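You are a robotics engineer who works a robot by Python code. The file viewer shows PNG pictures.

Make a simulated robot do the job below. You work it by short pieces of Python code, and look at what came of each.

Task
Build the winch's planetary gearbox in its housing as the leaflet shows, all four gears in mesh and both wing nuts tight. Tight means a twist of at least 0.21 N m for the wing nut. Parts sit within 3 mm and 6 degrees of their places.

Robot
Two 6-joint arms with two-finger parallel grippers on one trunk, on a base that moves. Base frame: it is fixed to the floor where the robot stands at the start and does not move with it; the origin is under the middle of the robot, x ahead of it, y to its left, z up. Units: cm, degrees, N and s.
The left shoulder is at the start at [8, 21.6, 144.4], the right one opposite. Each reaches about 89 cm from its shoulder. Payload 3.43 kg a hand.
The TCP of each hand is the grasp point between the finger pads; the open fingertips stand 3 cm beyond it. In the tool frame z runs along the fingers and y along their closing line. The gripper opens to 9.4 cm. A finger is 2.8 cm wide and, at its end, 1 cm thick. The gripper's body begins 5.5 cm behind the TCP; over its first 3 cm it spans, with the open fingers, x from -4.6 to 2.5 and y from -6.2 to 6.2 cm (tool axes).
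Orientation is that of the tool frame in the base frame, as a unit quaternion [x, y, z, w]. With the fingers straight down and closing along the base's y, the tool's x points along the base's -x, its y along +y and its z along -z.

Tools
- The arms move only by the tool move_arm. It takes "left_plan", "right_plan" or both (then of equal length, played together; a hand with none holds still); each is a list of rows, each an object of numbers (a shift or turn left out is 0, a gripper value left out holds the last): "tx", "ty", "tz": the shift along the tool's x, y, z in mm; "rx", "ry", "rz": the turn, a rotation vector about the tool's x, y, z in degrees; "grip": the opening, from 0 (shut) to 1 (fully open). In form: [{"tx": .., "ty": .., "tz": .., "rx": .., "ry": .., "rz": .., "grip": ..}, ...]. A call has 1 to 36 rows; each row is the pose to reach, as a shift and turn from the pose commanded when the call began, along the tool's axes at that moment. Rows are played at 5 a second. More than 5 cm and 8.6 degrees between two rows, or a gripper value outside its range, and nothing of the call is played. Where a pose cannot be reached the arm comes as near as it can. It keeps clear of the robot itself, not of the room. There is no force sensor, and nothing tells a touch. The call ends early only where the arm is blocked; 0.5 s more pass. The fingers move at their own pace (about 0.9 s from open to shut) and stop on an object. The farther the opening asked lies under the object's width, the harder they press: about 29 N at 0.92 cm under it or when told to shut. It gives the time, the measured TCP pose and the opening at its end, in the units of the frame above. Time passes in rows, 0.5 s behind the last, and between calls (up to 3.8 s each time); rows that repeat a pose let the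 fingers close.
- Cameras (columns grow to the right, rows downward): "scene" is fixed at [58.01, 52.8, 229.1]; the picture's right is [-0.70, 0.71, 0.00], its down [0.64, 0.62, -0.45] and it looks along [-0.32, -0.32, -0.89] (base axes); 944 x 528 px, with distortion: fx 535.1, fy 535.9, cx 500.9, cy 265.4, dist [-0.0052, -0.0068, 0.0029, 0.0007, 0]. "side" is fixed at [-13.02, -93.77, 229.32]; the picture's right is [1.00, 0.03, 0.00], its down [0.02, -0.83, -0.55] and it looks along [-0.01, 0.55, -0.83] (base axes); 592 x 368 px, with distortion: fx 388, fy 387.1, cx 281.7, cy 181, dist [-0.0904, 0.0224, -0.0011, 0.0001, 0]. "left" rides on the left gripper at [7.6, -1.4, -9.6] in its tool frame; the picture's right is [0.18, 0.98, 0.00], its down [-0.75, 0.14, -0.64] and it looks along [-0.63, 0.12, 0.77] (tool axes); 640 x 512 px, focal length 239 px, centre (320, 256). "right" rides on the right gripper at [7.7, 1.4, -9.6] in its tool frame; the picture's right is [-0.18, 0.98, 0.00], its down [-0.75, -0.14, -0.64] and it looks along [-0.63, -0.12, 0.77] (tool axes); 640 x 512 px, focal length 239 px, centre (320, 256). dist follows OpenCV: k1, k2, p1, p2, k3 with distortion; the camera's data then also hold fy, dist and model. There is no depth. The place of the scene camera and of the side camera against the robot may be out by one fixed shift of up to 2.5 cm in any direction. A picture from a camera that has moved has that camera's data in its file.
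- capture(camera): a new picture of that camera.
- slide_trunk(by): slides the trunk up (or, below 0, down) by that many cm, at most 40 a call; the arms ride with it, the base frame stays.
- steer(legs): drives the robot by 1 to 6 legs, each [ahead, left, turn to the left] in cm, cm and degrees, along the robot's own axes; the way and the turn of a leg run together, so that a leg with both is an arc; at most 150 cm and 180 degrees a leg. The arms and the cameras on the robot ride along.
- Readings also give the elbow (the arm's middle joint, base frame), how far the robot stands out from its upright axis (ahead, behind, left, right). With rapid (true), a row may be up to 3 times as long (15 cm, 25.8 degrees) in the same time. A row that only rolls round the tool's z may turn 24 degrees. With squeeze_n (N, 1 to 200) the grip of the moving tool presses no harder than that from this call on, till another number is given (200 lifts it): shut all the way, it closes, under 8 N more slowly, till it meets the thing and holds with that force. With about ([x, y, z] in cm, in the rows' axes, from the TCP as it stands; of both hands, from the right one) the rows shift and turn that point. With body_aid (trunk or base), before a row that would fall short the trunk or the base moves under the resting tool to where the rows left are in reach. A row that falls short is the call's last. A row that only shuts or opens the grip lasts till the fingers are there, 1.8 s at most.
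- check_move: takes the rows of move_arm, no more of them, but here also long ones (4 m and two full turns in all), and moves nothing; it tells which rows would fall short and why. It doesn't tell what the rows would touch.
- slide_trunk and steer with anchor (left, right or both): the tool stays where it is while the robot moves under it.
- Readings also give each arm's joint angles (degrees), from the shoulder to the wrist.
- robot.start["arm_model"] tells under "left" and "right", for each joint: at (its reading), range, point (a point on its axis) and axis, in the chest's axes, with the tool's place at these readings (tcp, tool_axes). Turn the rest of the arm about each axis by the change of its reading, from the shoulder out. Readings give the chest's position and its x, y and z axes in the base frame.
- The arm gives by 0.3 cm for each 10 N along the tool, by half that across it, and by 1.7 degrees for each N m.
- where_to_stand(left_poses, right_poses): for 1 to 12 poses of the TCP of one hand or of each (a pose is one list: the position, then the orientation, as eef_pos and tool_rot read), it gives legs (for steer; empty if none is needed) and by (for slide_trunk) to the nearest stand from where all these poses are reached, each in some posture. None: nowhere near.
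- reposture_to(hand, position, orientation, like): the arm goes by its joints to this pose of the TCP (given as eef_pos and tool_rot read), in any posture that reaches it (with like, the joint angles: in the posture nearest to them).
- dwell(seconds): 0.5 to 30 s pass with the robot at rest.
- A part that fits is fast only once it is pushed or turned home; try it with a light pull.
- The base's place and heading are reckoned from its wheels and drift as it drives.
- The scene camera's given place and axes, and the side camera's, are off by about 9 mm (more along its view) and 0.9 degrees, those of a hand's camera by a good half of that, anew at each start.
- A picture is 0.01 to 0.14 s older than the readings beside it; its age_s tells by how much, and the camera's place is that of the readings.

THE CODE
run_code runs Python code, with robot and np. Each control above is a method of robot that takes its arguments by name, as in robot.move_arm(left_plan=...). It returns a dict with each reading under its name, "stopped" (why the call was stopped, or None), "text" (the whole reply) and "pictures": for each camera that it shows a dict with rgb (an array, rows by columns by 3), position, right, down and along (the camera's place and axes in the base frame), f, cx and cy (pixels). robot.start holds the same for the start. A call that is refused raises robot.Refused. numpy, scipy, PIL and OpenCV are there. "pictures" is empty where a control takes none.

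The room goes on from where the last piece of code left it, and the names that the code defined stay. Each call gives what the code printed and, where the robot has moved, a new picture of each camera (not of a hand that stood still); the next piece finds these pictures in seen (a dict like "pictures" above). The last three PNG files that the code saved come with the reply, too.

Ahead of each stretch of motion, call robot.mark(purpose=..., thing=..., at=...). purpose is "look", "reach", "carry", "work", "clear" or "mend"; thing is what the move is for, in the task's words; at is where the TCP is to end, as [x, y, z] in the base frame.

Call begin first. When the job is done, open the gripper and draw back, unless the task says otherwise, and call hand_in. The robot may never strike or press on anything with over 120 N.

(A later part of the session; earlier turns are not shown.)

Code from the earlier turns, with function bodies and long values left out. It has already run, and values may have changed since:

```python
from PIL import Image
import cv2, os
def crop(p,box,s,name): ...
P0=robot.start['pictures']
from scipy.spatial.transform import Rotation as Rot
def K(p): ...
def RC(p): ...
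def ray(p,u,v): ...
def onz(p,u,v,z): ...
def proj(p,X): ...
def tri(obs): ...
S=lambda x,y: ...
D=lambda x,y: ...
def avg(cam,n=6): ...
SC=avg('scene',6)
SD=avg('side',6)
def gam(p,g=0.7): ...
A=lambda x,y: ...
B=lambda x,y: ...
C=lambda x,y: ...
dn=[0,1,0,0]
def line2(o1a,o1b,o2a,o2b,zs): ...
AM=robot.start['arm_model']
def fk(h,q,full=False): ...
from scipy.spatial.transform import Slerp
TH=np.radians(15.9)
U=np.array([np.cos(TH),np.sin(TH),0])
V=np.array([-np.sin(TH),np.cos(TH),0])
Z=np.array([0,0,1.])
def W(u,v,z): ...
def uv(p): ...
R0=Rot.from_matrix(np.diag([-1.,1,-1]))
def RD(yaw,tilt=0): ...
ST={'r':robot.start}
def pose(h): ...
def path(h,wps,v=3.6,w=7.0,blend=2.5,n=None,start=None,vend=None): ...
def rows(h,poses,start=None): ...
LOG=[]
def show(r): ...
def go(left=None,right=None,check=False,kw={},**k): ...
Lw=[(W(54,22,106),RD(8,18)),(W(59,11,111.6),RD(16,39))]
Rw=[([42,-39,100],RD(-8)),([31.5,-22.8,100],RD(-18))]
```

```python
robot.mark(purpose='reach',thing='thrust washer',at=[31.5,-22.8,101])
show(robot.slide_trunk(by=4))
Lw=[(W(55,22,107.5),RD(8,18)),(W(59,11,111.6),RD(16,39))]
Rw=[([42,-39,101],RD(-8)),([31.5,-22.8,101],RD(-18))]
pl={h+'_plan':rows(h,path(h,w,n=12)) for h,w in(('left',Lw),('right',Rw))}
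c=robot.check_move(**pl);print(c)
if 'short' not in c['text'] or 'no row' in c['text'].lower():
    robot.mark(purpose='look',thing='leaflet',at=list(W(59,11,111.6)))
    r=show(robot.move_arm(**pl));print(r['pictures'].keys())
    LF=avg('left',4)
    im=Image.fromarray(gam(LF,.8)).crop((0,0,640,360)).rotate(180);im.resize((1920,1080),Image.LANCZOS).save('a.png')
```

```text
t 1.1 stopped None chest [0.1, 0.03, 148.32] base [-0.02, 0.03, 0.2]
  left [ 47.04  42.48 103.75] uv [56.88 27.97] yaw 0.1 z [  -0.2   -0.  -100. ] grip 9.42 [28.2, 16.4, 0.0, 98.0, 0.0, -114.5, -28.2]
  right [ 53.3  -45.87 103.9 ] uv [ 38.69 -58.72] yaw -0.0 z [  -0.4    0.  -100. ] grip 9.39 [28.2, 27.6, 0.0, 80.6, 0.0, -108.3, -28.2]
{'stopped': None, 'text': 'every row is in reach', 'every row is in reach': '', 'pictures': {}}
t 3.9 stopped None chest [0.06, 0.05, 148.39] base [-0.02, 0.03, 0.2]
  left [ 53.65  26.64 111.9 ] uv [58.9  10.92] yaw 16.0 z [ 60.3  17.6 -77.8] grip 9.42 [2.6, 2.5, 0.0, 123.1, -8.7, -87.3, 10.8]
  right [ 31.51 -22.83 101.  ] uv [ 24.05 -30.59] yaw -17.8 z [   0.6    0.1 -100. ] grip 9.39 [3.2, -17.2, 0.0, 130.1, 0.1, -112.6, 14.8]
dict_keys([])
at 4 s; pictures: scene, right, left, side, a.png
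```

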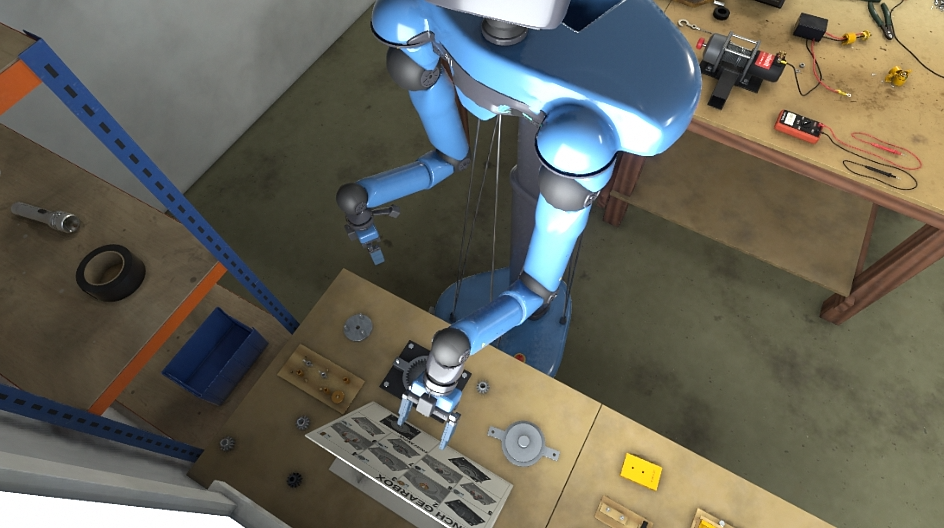

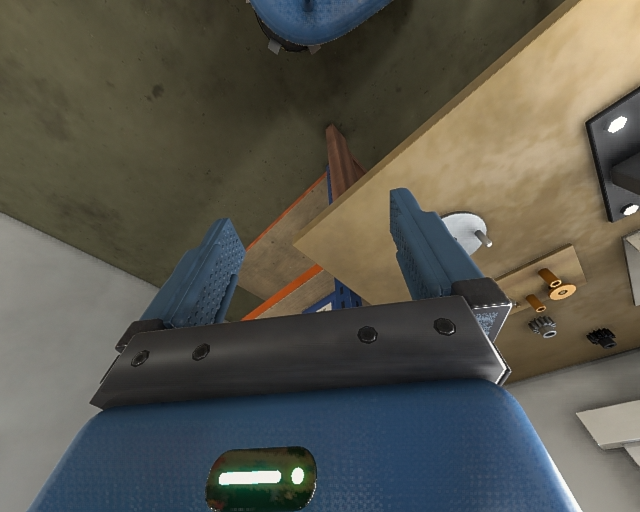

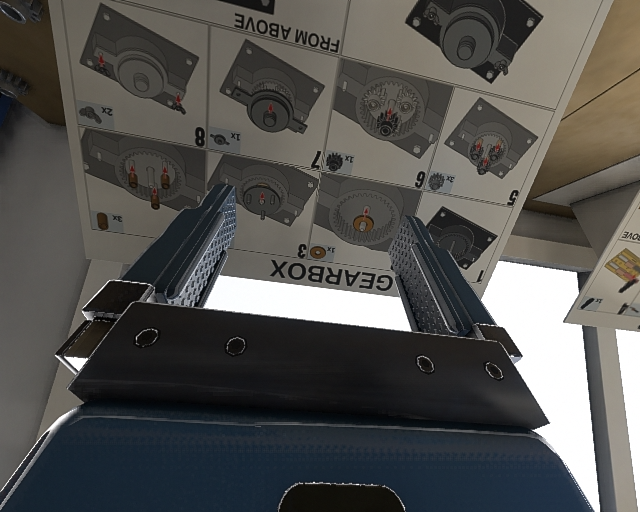

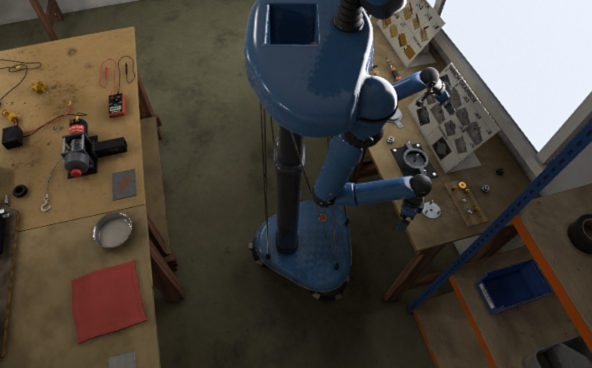

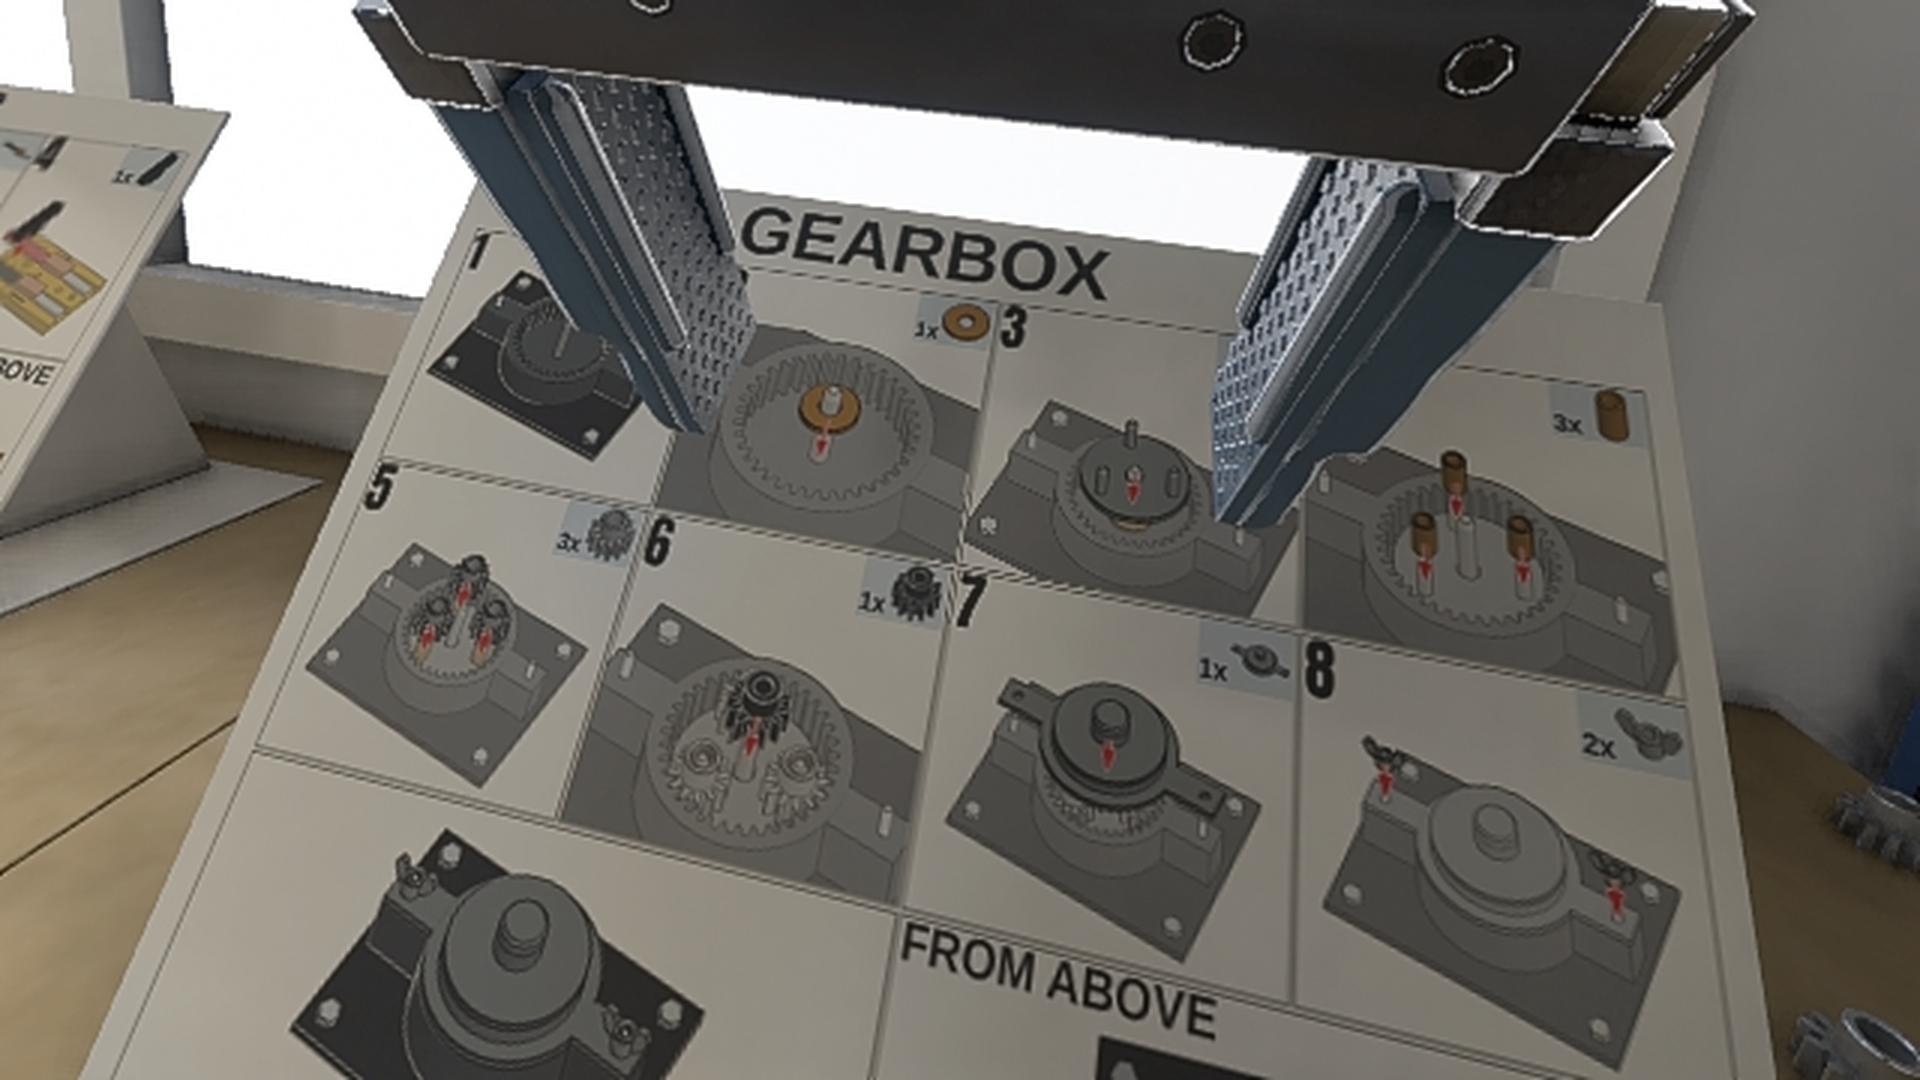

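```python
RF=avg('right',4)
crop(gam(RF,.8),(420,60,640,380),5,'a.png')
im=Image.fromarray(gam(LF,.7)).crop((300,50,560,210)).rotate(180);im.resize((1560,960),Image.LANCZOS).save('b.png')
print('corner',*tri([(RF,293,245),C(861,670),B(748,603)]))
for z in (86.5,87,87.5): print(uv(onz(RF,293,245,z)),uv(onz(RF,581,1,z)))
print('bolt',*tri([(RF,617,124),S(884,304),D(300,897)]))
print('bolt',*tri([(RF,630,210),S(785,457),D(447,864)]))
print('washer',*tri([(RF,562,292),S(590,508),D(615,930)]))
print('base',[onz(RF,*a,z) for a,z in(((310,40),22),((275,47),5),((317,48),5),((395,0),22))])
print('leg',uv(onz(RF,327,128,0)),uv(onz(RF,336,124,0)))
```

```text
corner [ 39.34 -30.85  86.83] [0.13, 0.22, 0.11]
[ 29.5  -40.51  86.5 ] [29.43 -9.97 86.5 ]
[ 29.27 -40.19  87.  ] [ 29.2  -10.28  87.  ]
[ 29.04 -39.87  87.5 ] [ 28.98 -10.59  87.5 ]
bolt [41.36  2.05 87.86] [0.61, 0.34, 0.78]
bolt [53.01  5.37 87.75] [0.63, 0.35, 0.78]
washer [64.12 -0.8  88.66] [0.58, 0.41, 0.71]
base [array([ 20.97, -19.68,  22.  ]), array([ 16.16, -30.9 ,   5.  ]), array([ 23.08, -18.75,   5.  ]), array([24.8 ,  3.18, 22.  ])]
leg [ 37.74 -39.16   0.  ] [ 39.27 -35.48   0.  ]
at 4 s; pictures: a.png, b.png
```

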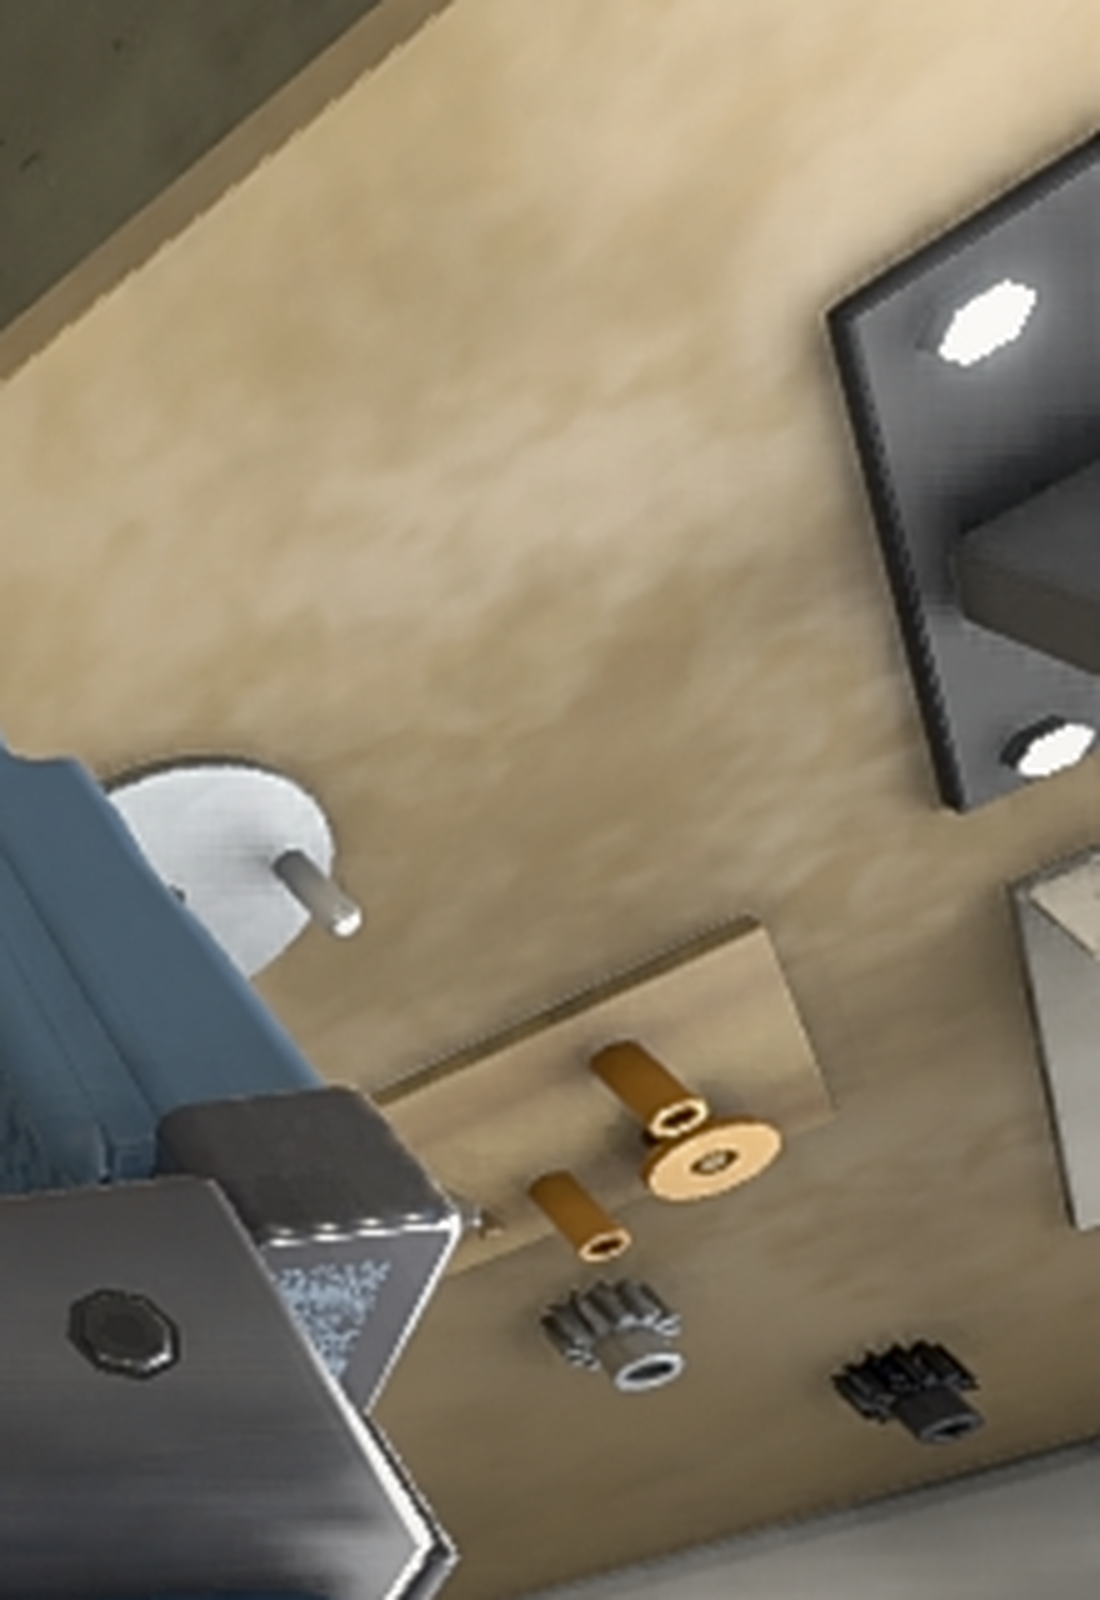

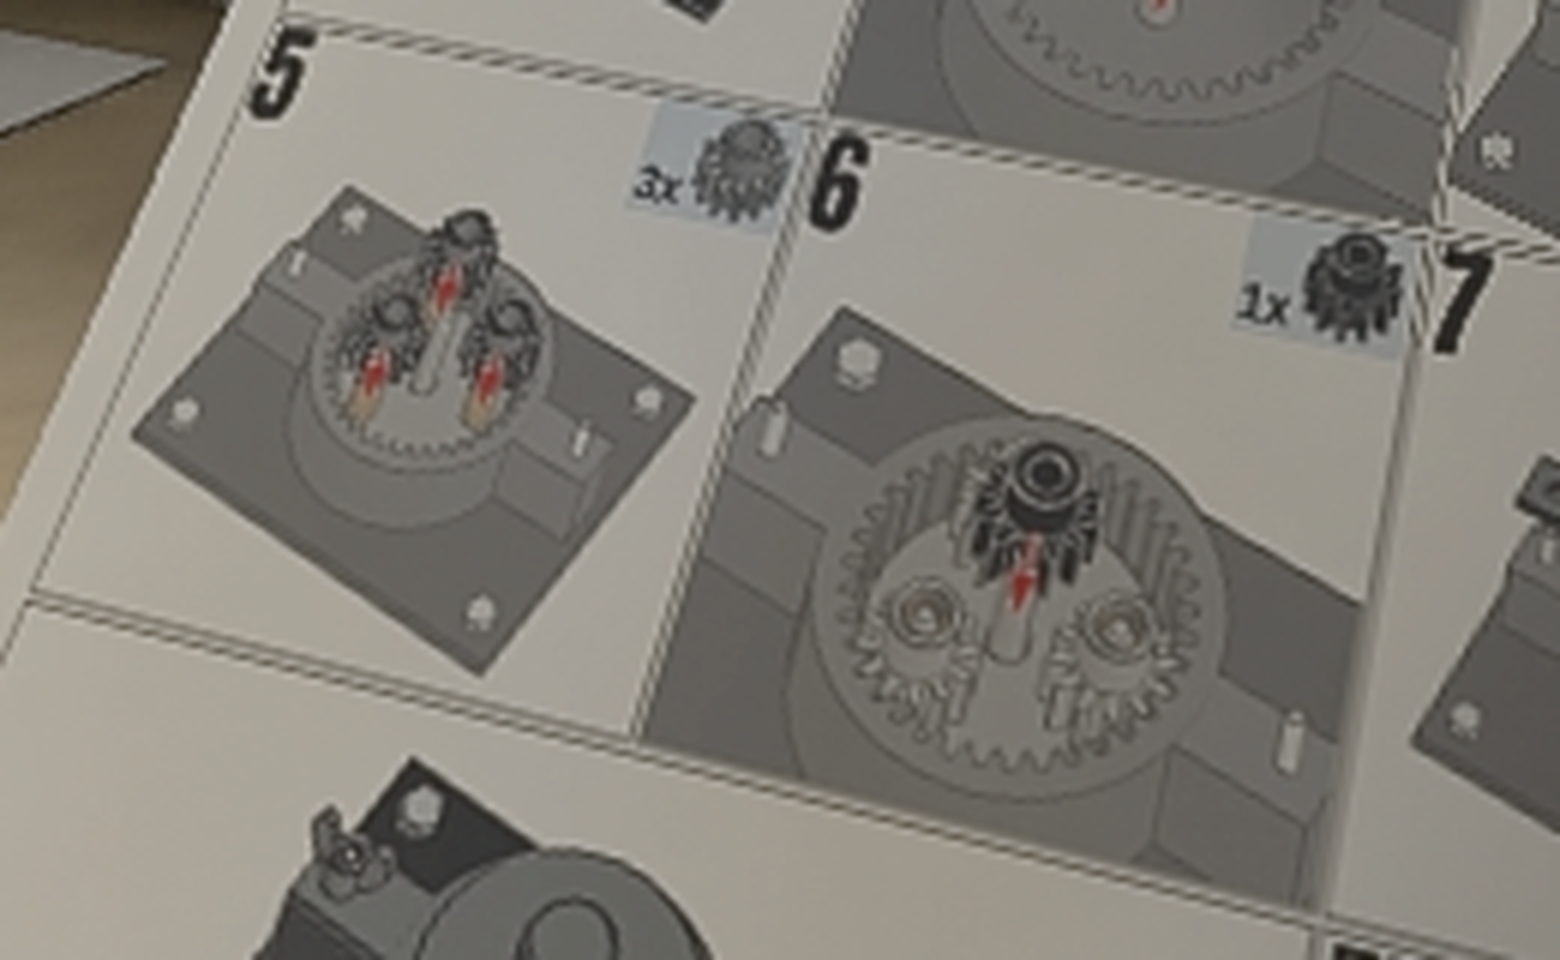

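```python
crop(gam(RF,.6),(230,0,410,200),6,'a.png')
crop(gam(P0['right'],.6),(340,0,540,160),6,'b.png')
```

```text
at 4 s; pictures: a.png, b.png
```

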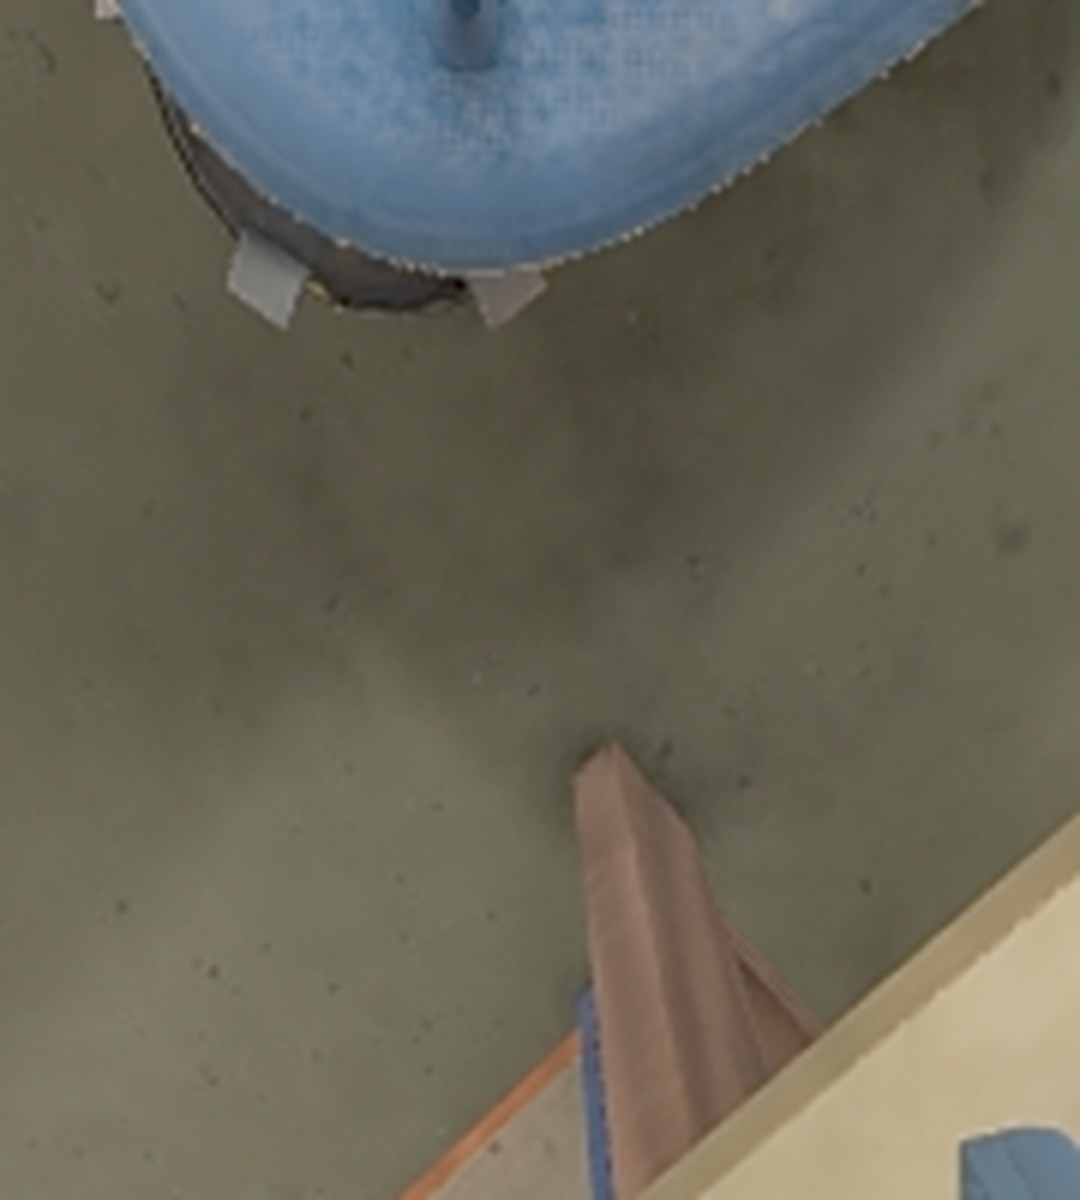

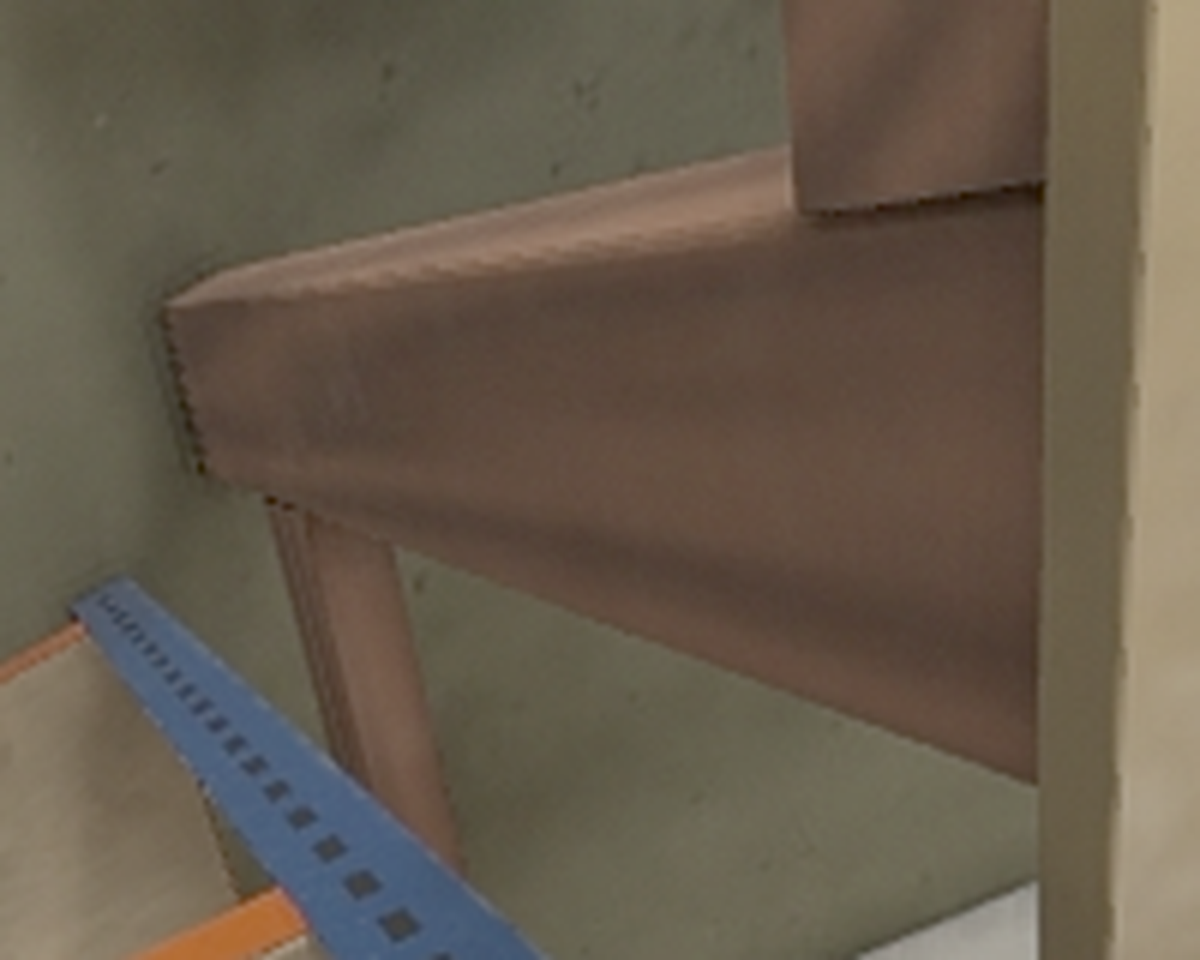

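```python
robot.mark(purpose='reach',thing='thrust washer',at=list(W(50.2,-15.8,101)))
r=show(robot.steer(legs=[[12.4,-7.3,37.8]]));print(r['text'])
R1=avg('right',4);L1=avg('left',3)
crop(gam(R1,.8),(0,0,640,340),3,'a.png')
```

```text
t 6.3 stopped None chest [14.07, -2.92, 148.46] base [14.0, -2.9, 38.3]
  left [ 39.46  51.52 111.94] uv [52.06 38.74] yaw 54.3 z [ 36.6  51.3 -77.6] grip 9.42 [2.6, 2.4, 0.0, 123.1, -8.5, -87.4, 10.8]
  right [ 53.02  -1.11 101.18] uv [ 50.69 -15.59] yaw 20.5 z [   0.3    0.7 -100. ] grip 9.39 [3.4, -17.2, 0.0, 130.0, 0.2, -112.6, 14.6]
t: 6.3
left_eef_pos: [39.46, 51.52, 111.94]
left_tool_rot: [-0.43, 0.839, 0.154, 0.297]
left_grip_width: 9.42
left_joint angles: [2.6, 2.4, 0.0, 123.1, -8.5, -87.4, 10.8]
left_elbow: [10.97, 22.6, 112.21]
right_eef_pos: [53.02, -1.11, 101.18]
right_tool_rot: [-0.178, 0.984, 0.003, 0.002]
right_grip_width: 9.39
right_joint angles: [3.4, -17.2, 0.0, 130.0, 0.2, -112.6, 14.6]
right_elbow: [27.69, -18.87, 113.0]
trunk travel left (down, up): [-81.5, 2.5]
robot x, y, heading: [14.0, -2.9, 38.3]
stands out: [57.9, 37.8, 35.0, 36.3]
chest position: [14.07, -2.92, 148.46]
chest axes: [[0.7834, 0.6215, 0.0007], [-0.6215, 0.7834, 0.0], [-0.0006, -0.0004, 1.0]]
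at 6 s; pictures: scene, right, left, side, a.png
```

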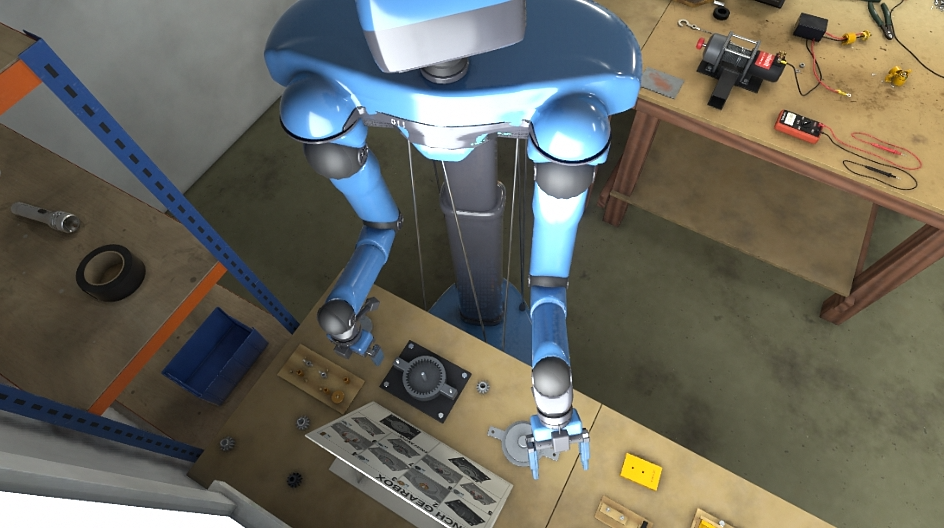

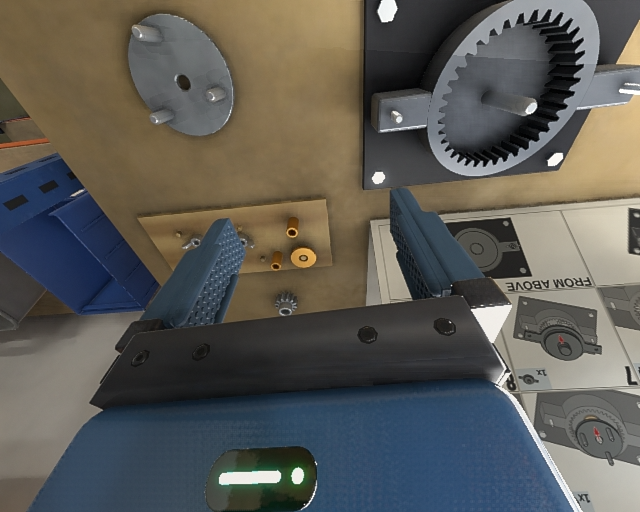

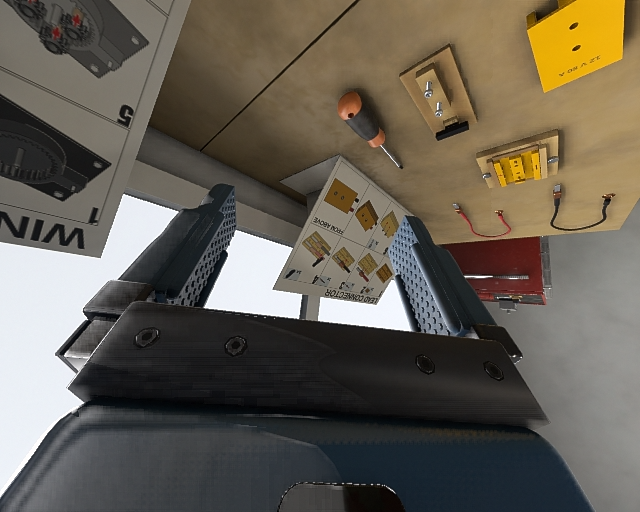

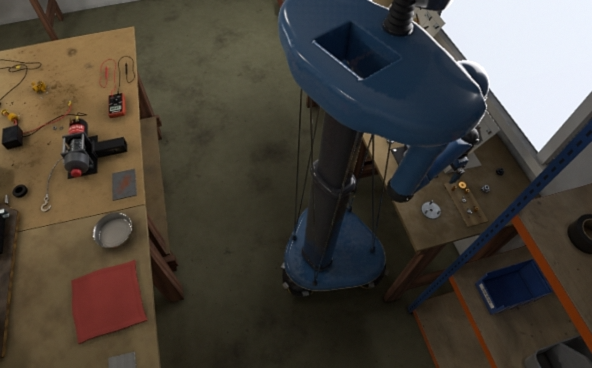

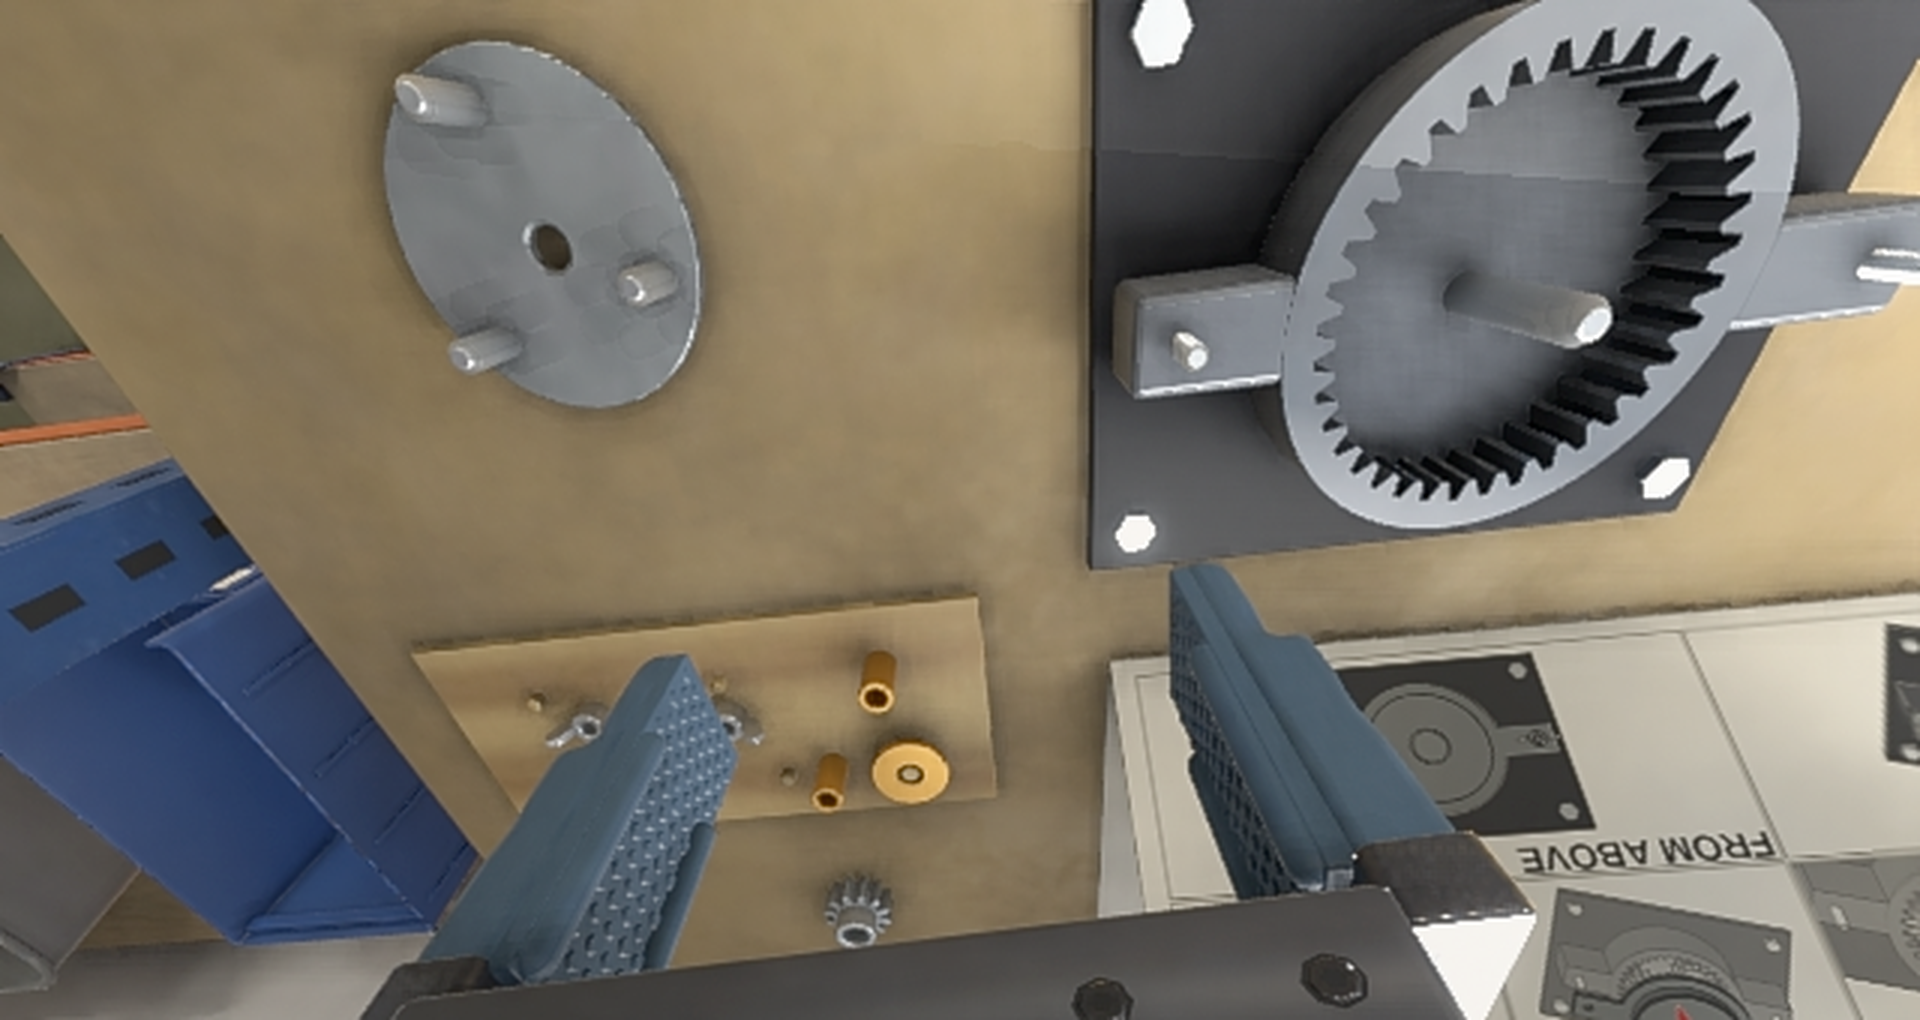

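```python
from scipy.optimize import least_squares
def nominal(h):
    s=1 if h=='right' else -1
    p=P0[h];pos=np.array(robot.start[h+'_eef_pos']);R=Rot.from_quat(robot.start[h+'_tool_rot'])
    return R.inv().apply(p['position']-pos),R.inv().as_matrix()@RC(p)
for h in('left','right'): print(np.round(nominal(h)[0],3).tolist(),np.round(nominal(h)[1],4).tolist())
pp,RR=pose('right');print(RR.inv().apply(R1['position']-pp).round(3).tolist(),(RR.inv().as_matrix()@RC(R1)).round(4).tolist())
def view(p,box,s,name,pts=(),lines=(),g=.8,grid=10):
    x0,y0,x1,y1=box;im=gam(p,g)[y0:y1,x0:x1];im=cv2.resize(im,None,fx=s,fy=s,interpolation=cv2.INTER_CUBIC).copy()
    f=lambda q:(int(round(((q[0]-x0+.5)*s-.5)*8)),int(round(((q[1]-y0+.5)*s-.5)*8)))
    for k,L in enumerate(lines):
        col=[(255,0,0),(0,255,0),(0,255,255),(255,0,255),(255,255,0)][k%5]
        cv2.polylines(im,[np.array([f(q) for q in L],np.int32)],False,col,1,cv2.LINE_AA,3)
    for q in pts: cv2.circle(im,f(q),16,(255,0,0),-1,cv2.LINE_AA,3)
    if grid:
        for x in range(-(-x0//grid)*grid,x1,grid):
            X=int((x-x0+.5)*s);cv2.line(im,(X,0),(X,8),(255,255,0),1);cv2.putText(im,str(x),(X-12,20),0,.4,(255,255,0),1)
        for y in range(-(-y0//grid)*grid,y1,grid):
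            Y=int((y-y0+.5)*s);cv2.line(im,(0,Y),(8,Y),(255,255,0),1);cv2.putText(im,str(y),(10,Y+4),0,.4,(255,255,0),1)
    if name: Image.fromarray(im).save(name)
    return im
T=lambda q:pp+RR.apply(q)
L=[proj(R1,T([[1.4,s*4.7,-2],[1.4,s*4.7,3],[-1.4,s*4.7,3],[-1.4,s*4.7,-2]])) for s in(1,-1)]+[proj(R1,T([[1.4,s*4.7,3],[1.4,s*5.7,3]])) for s in(1,-1)]
view(R1,(150,170,500,340),5,'a.png',lines=L)
view(R1,(360,0,640,200),6,'b.png')
view(R1,(110,0,340,330),5,'c.png')
```

```text
[7.603, -1.505, -9.65] [[0.1816, -0.7542, -0.6309], [0.9834, 0.1406, 0.115], [0.002, -0.6414, 0.7672]]
[7.619, 1.43, -9.705] [[-0.1855, -0.7522, -0.6322], [0.9826, -0.1425, -0.1189], [-0.0007, -0.6433, 0.7656]]
[7.539, 1.488, -9.55] [[-0.1837, -0.7541, -0.6306], [0.983, -0.1406, -0.1182], [0.0004, -0.6416, 0.7671]]
at 6 s; pictures: a.png, b.png, c.png
```

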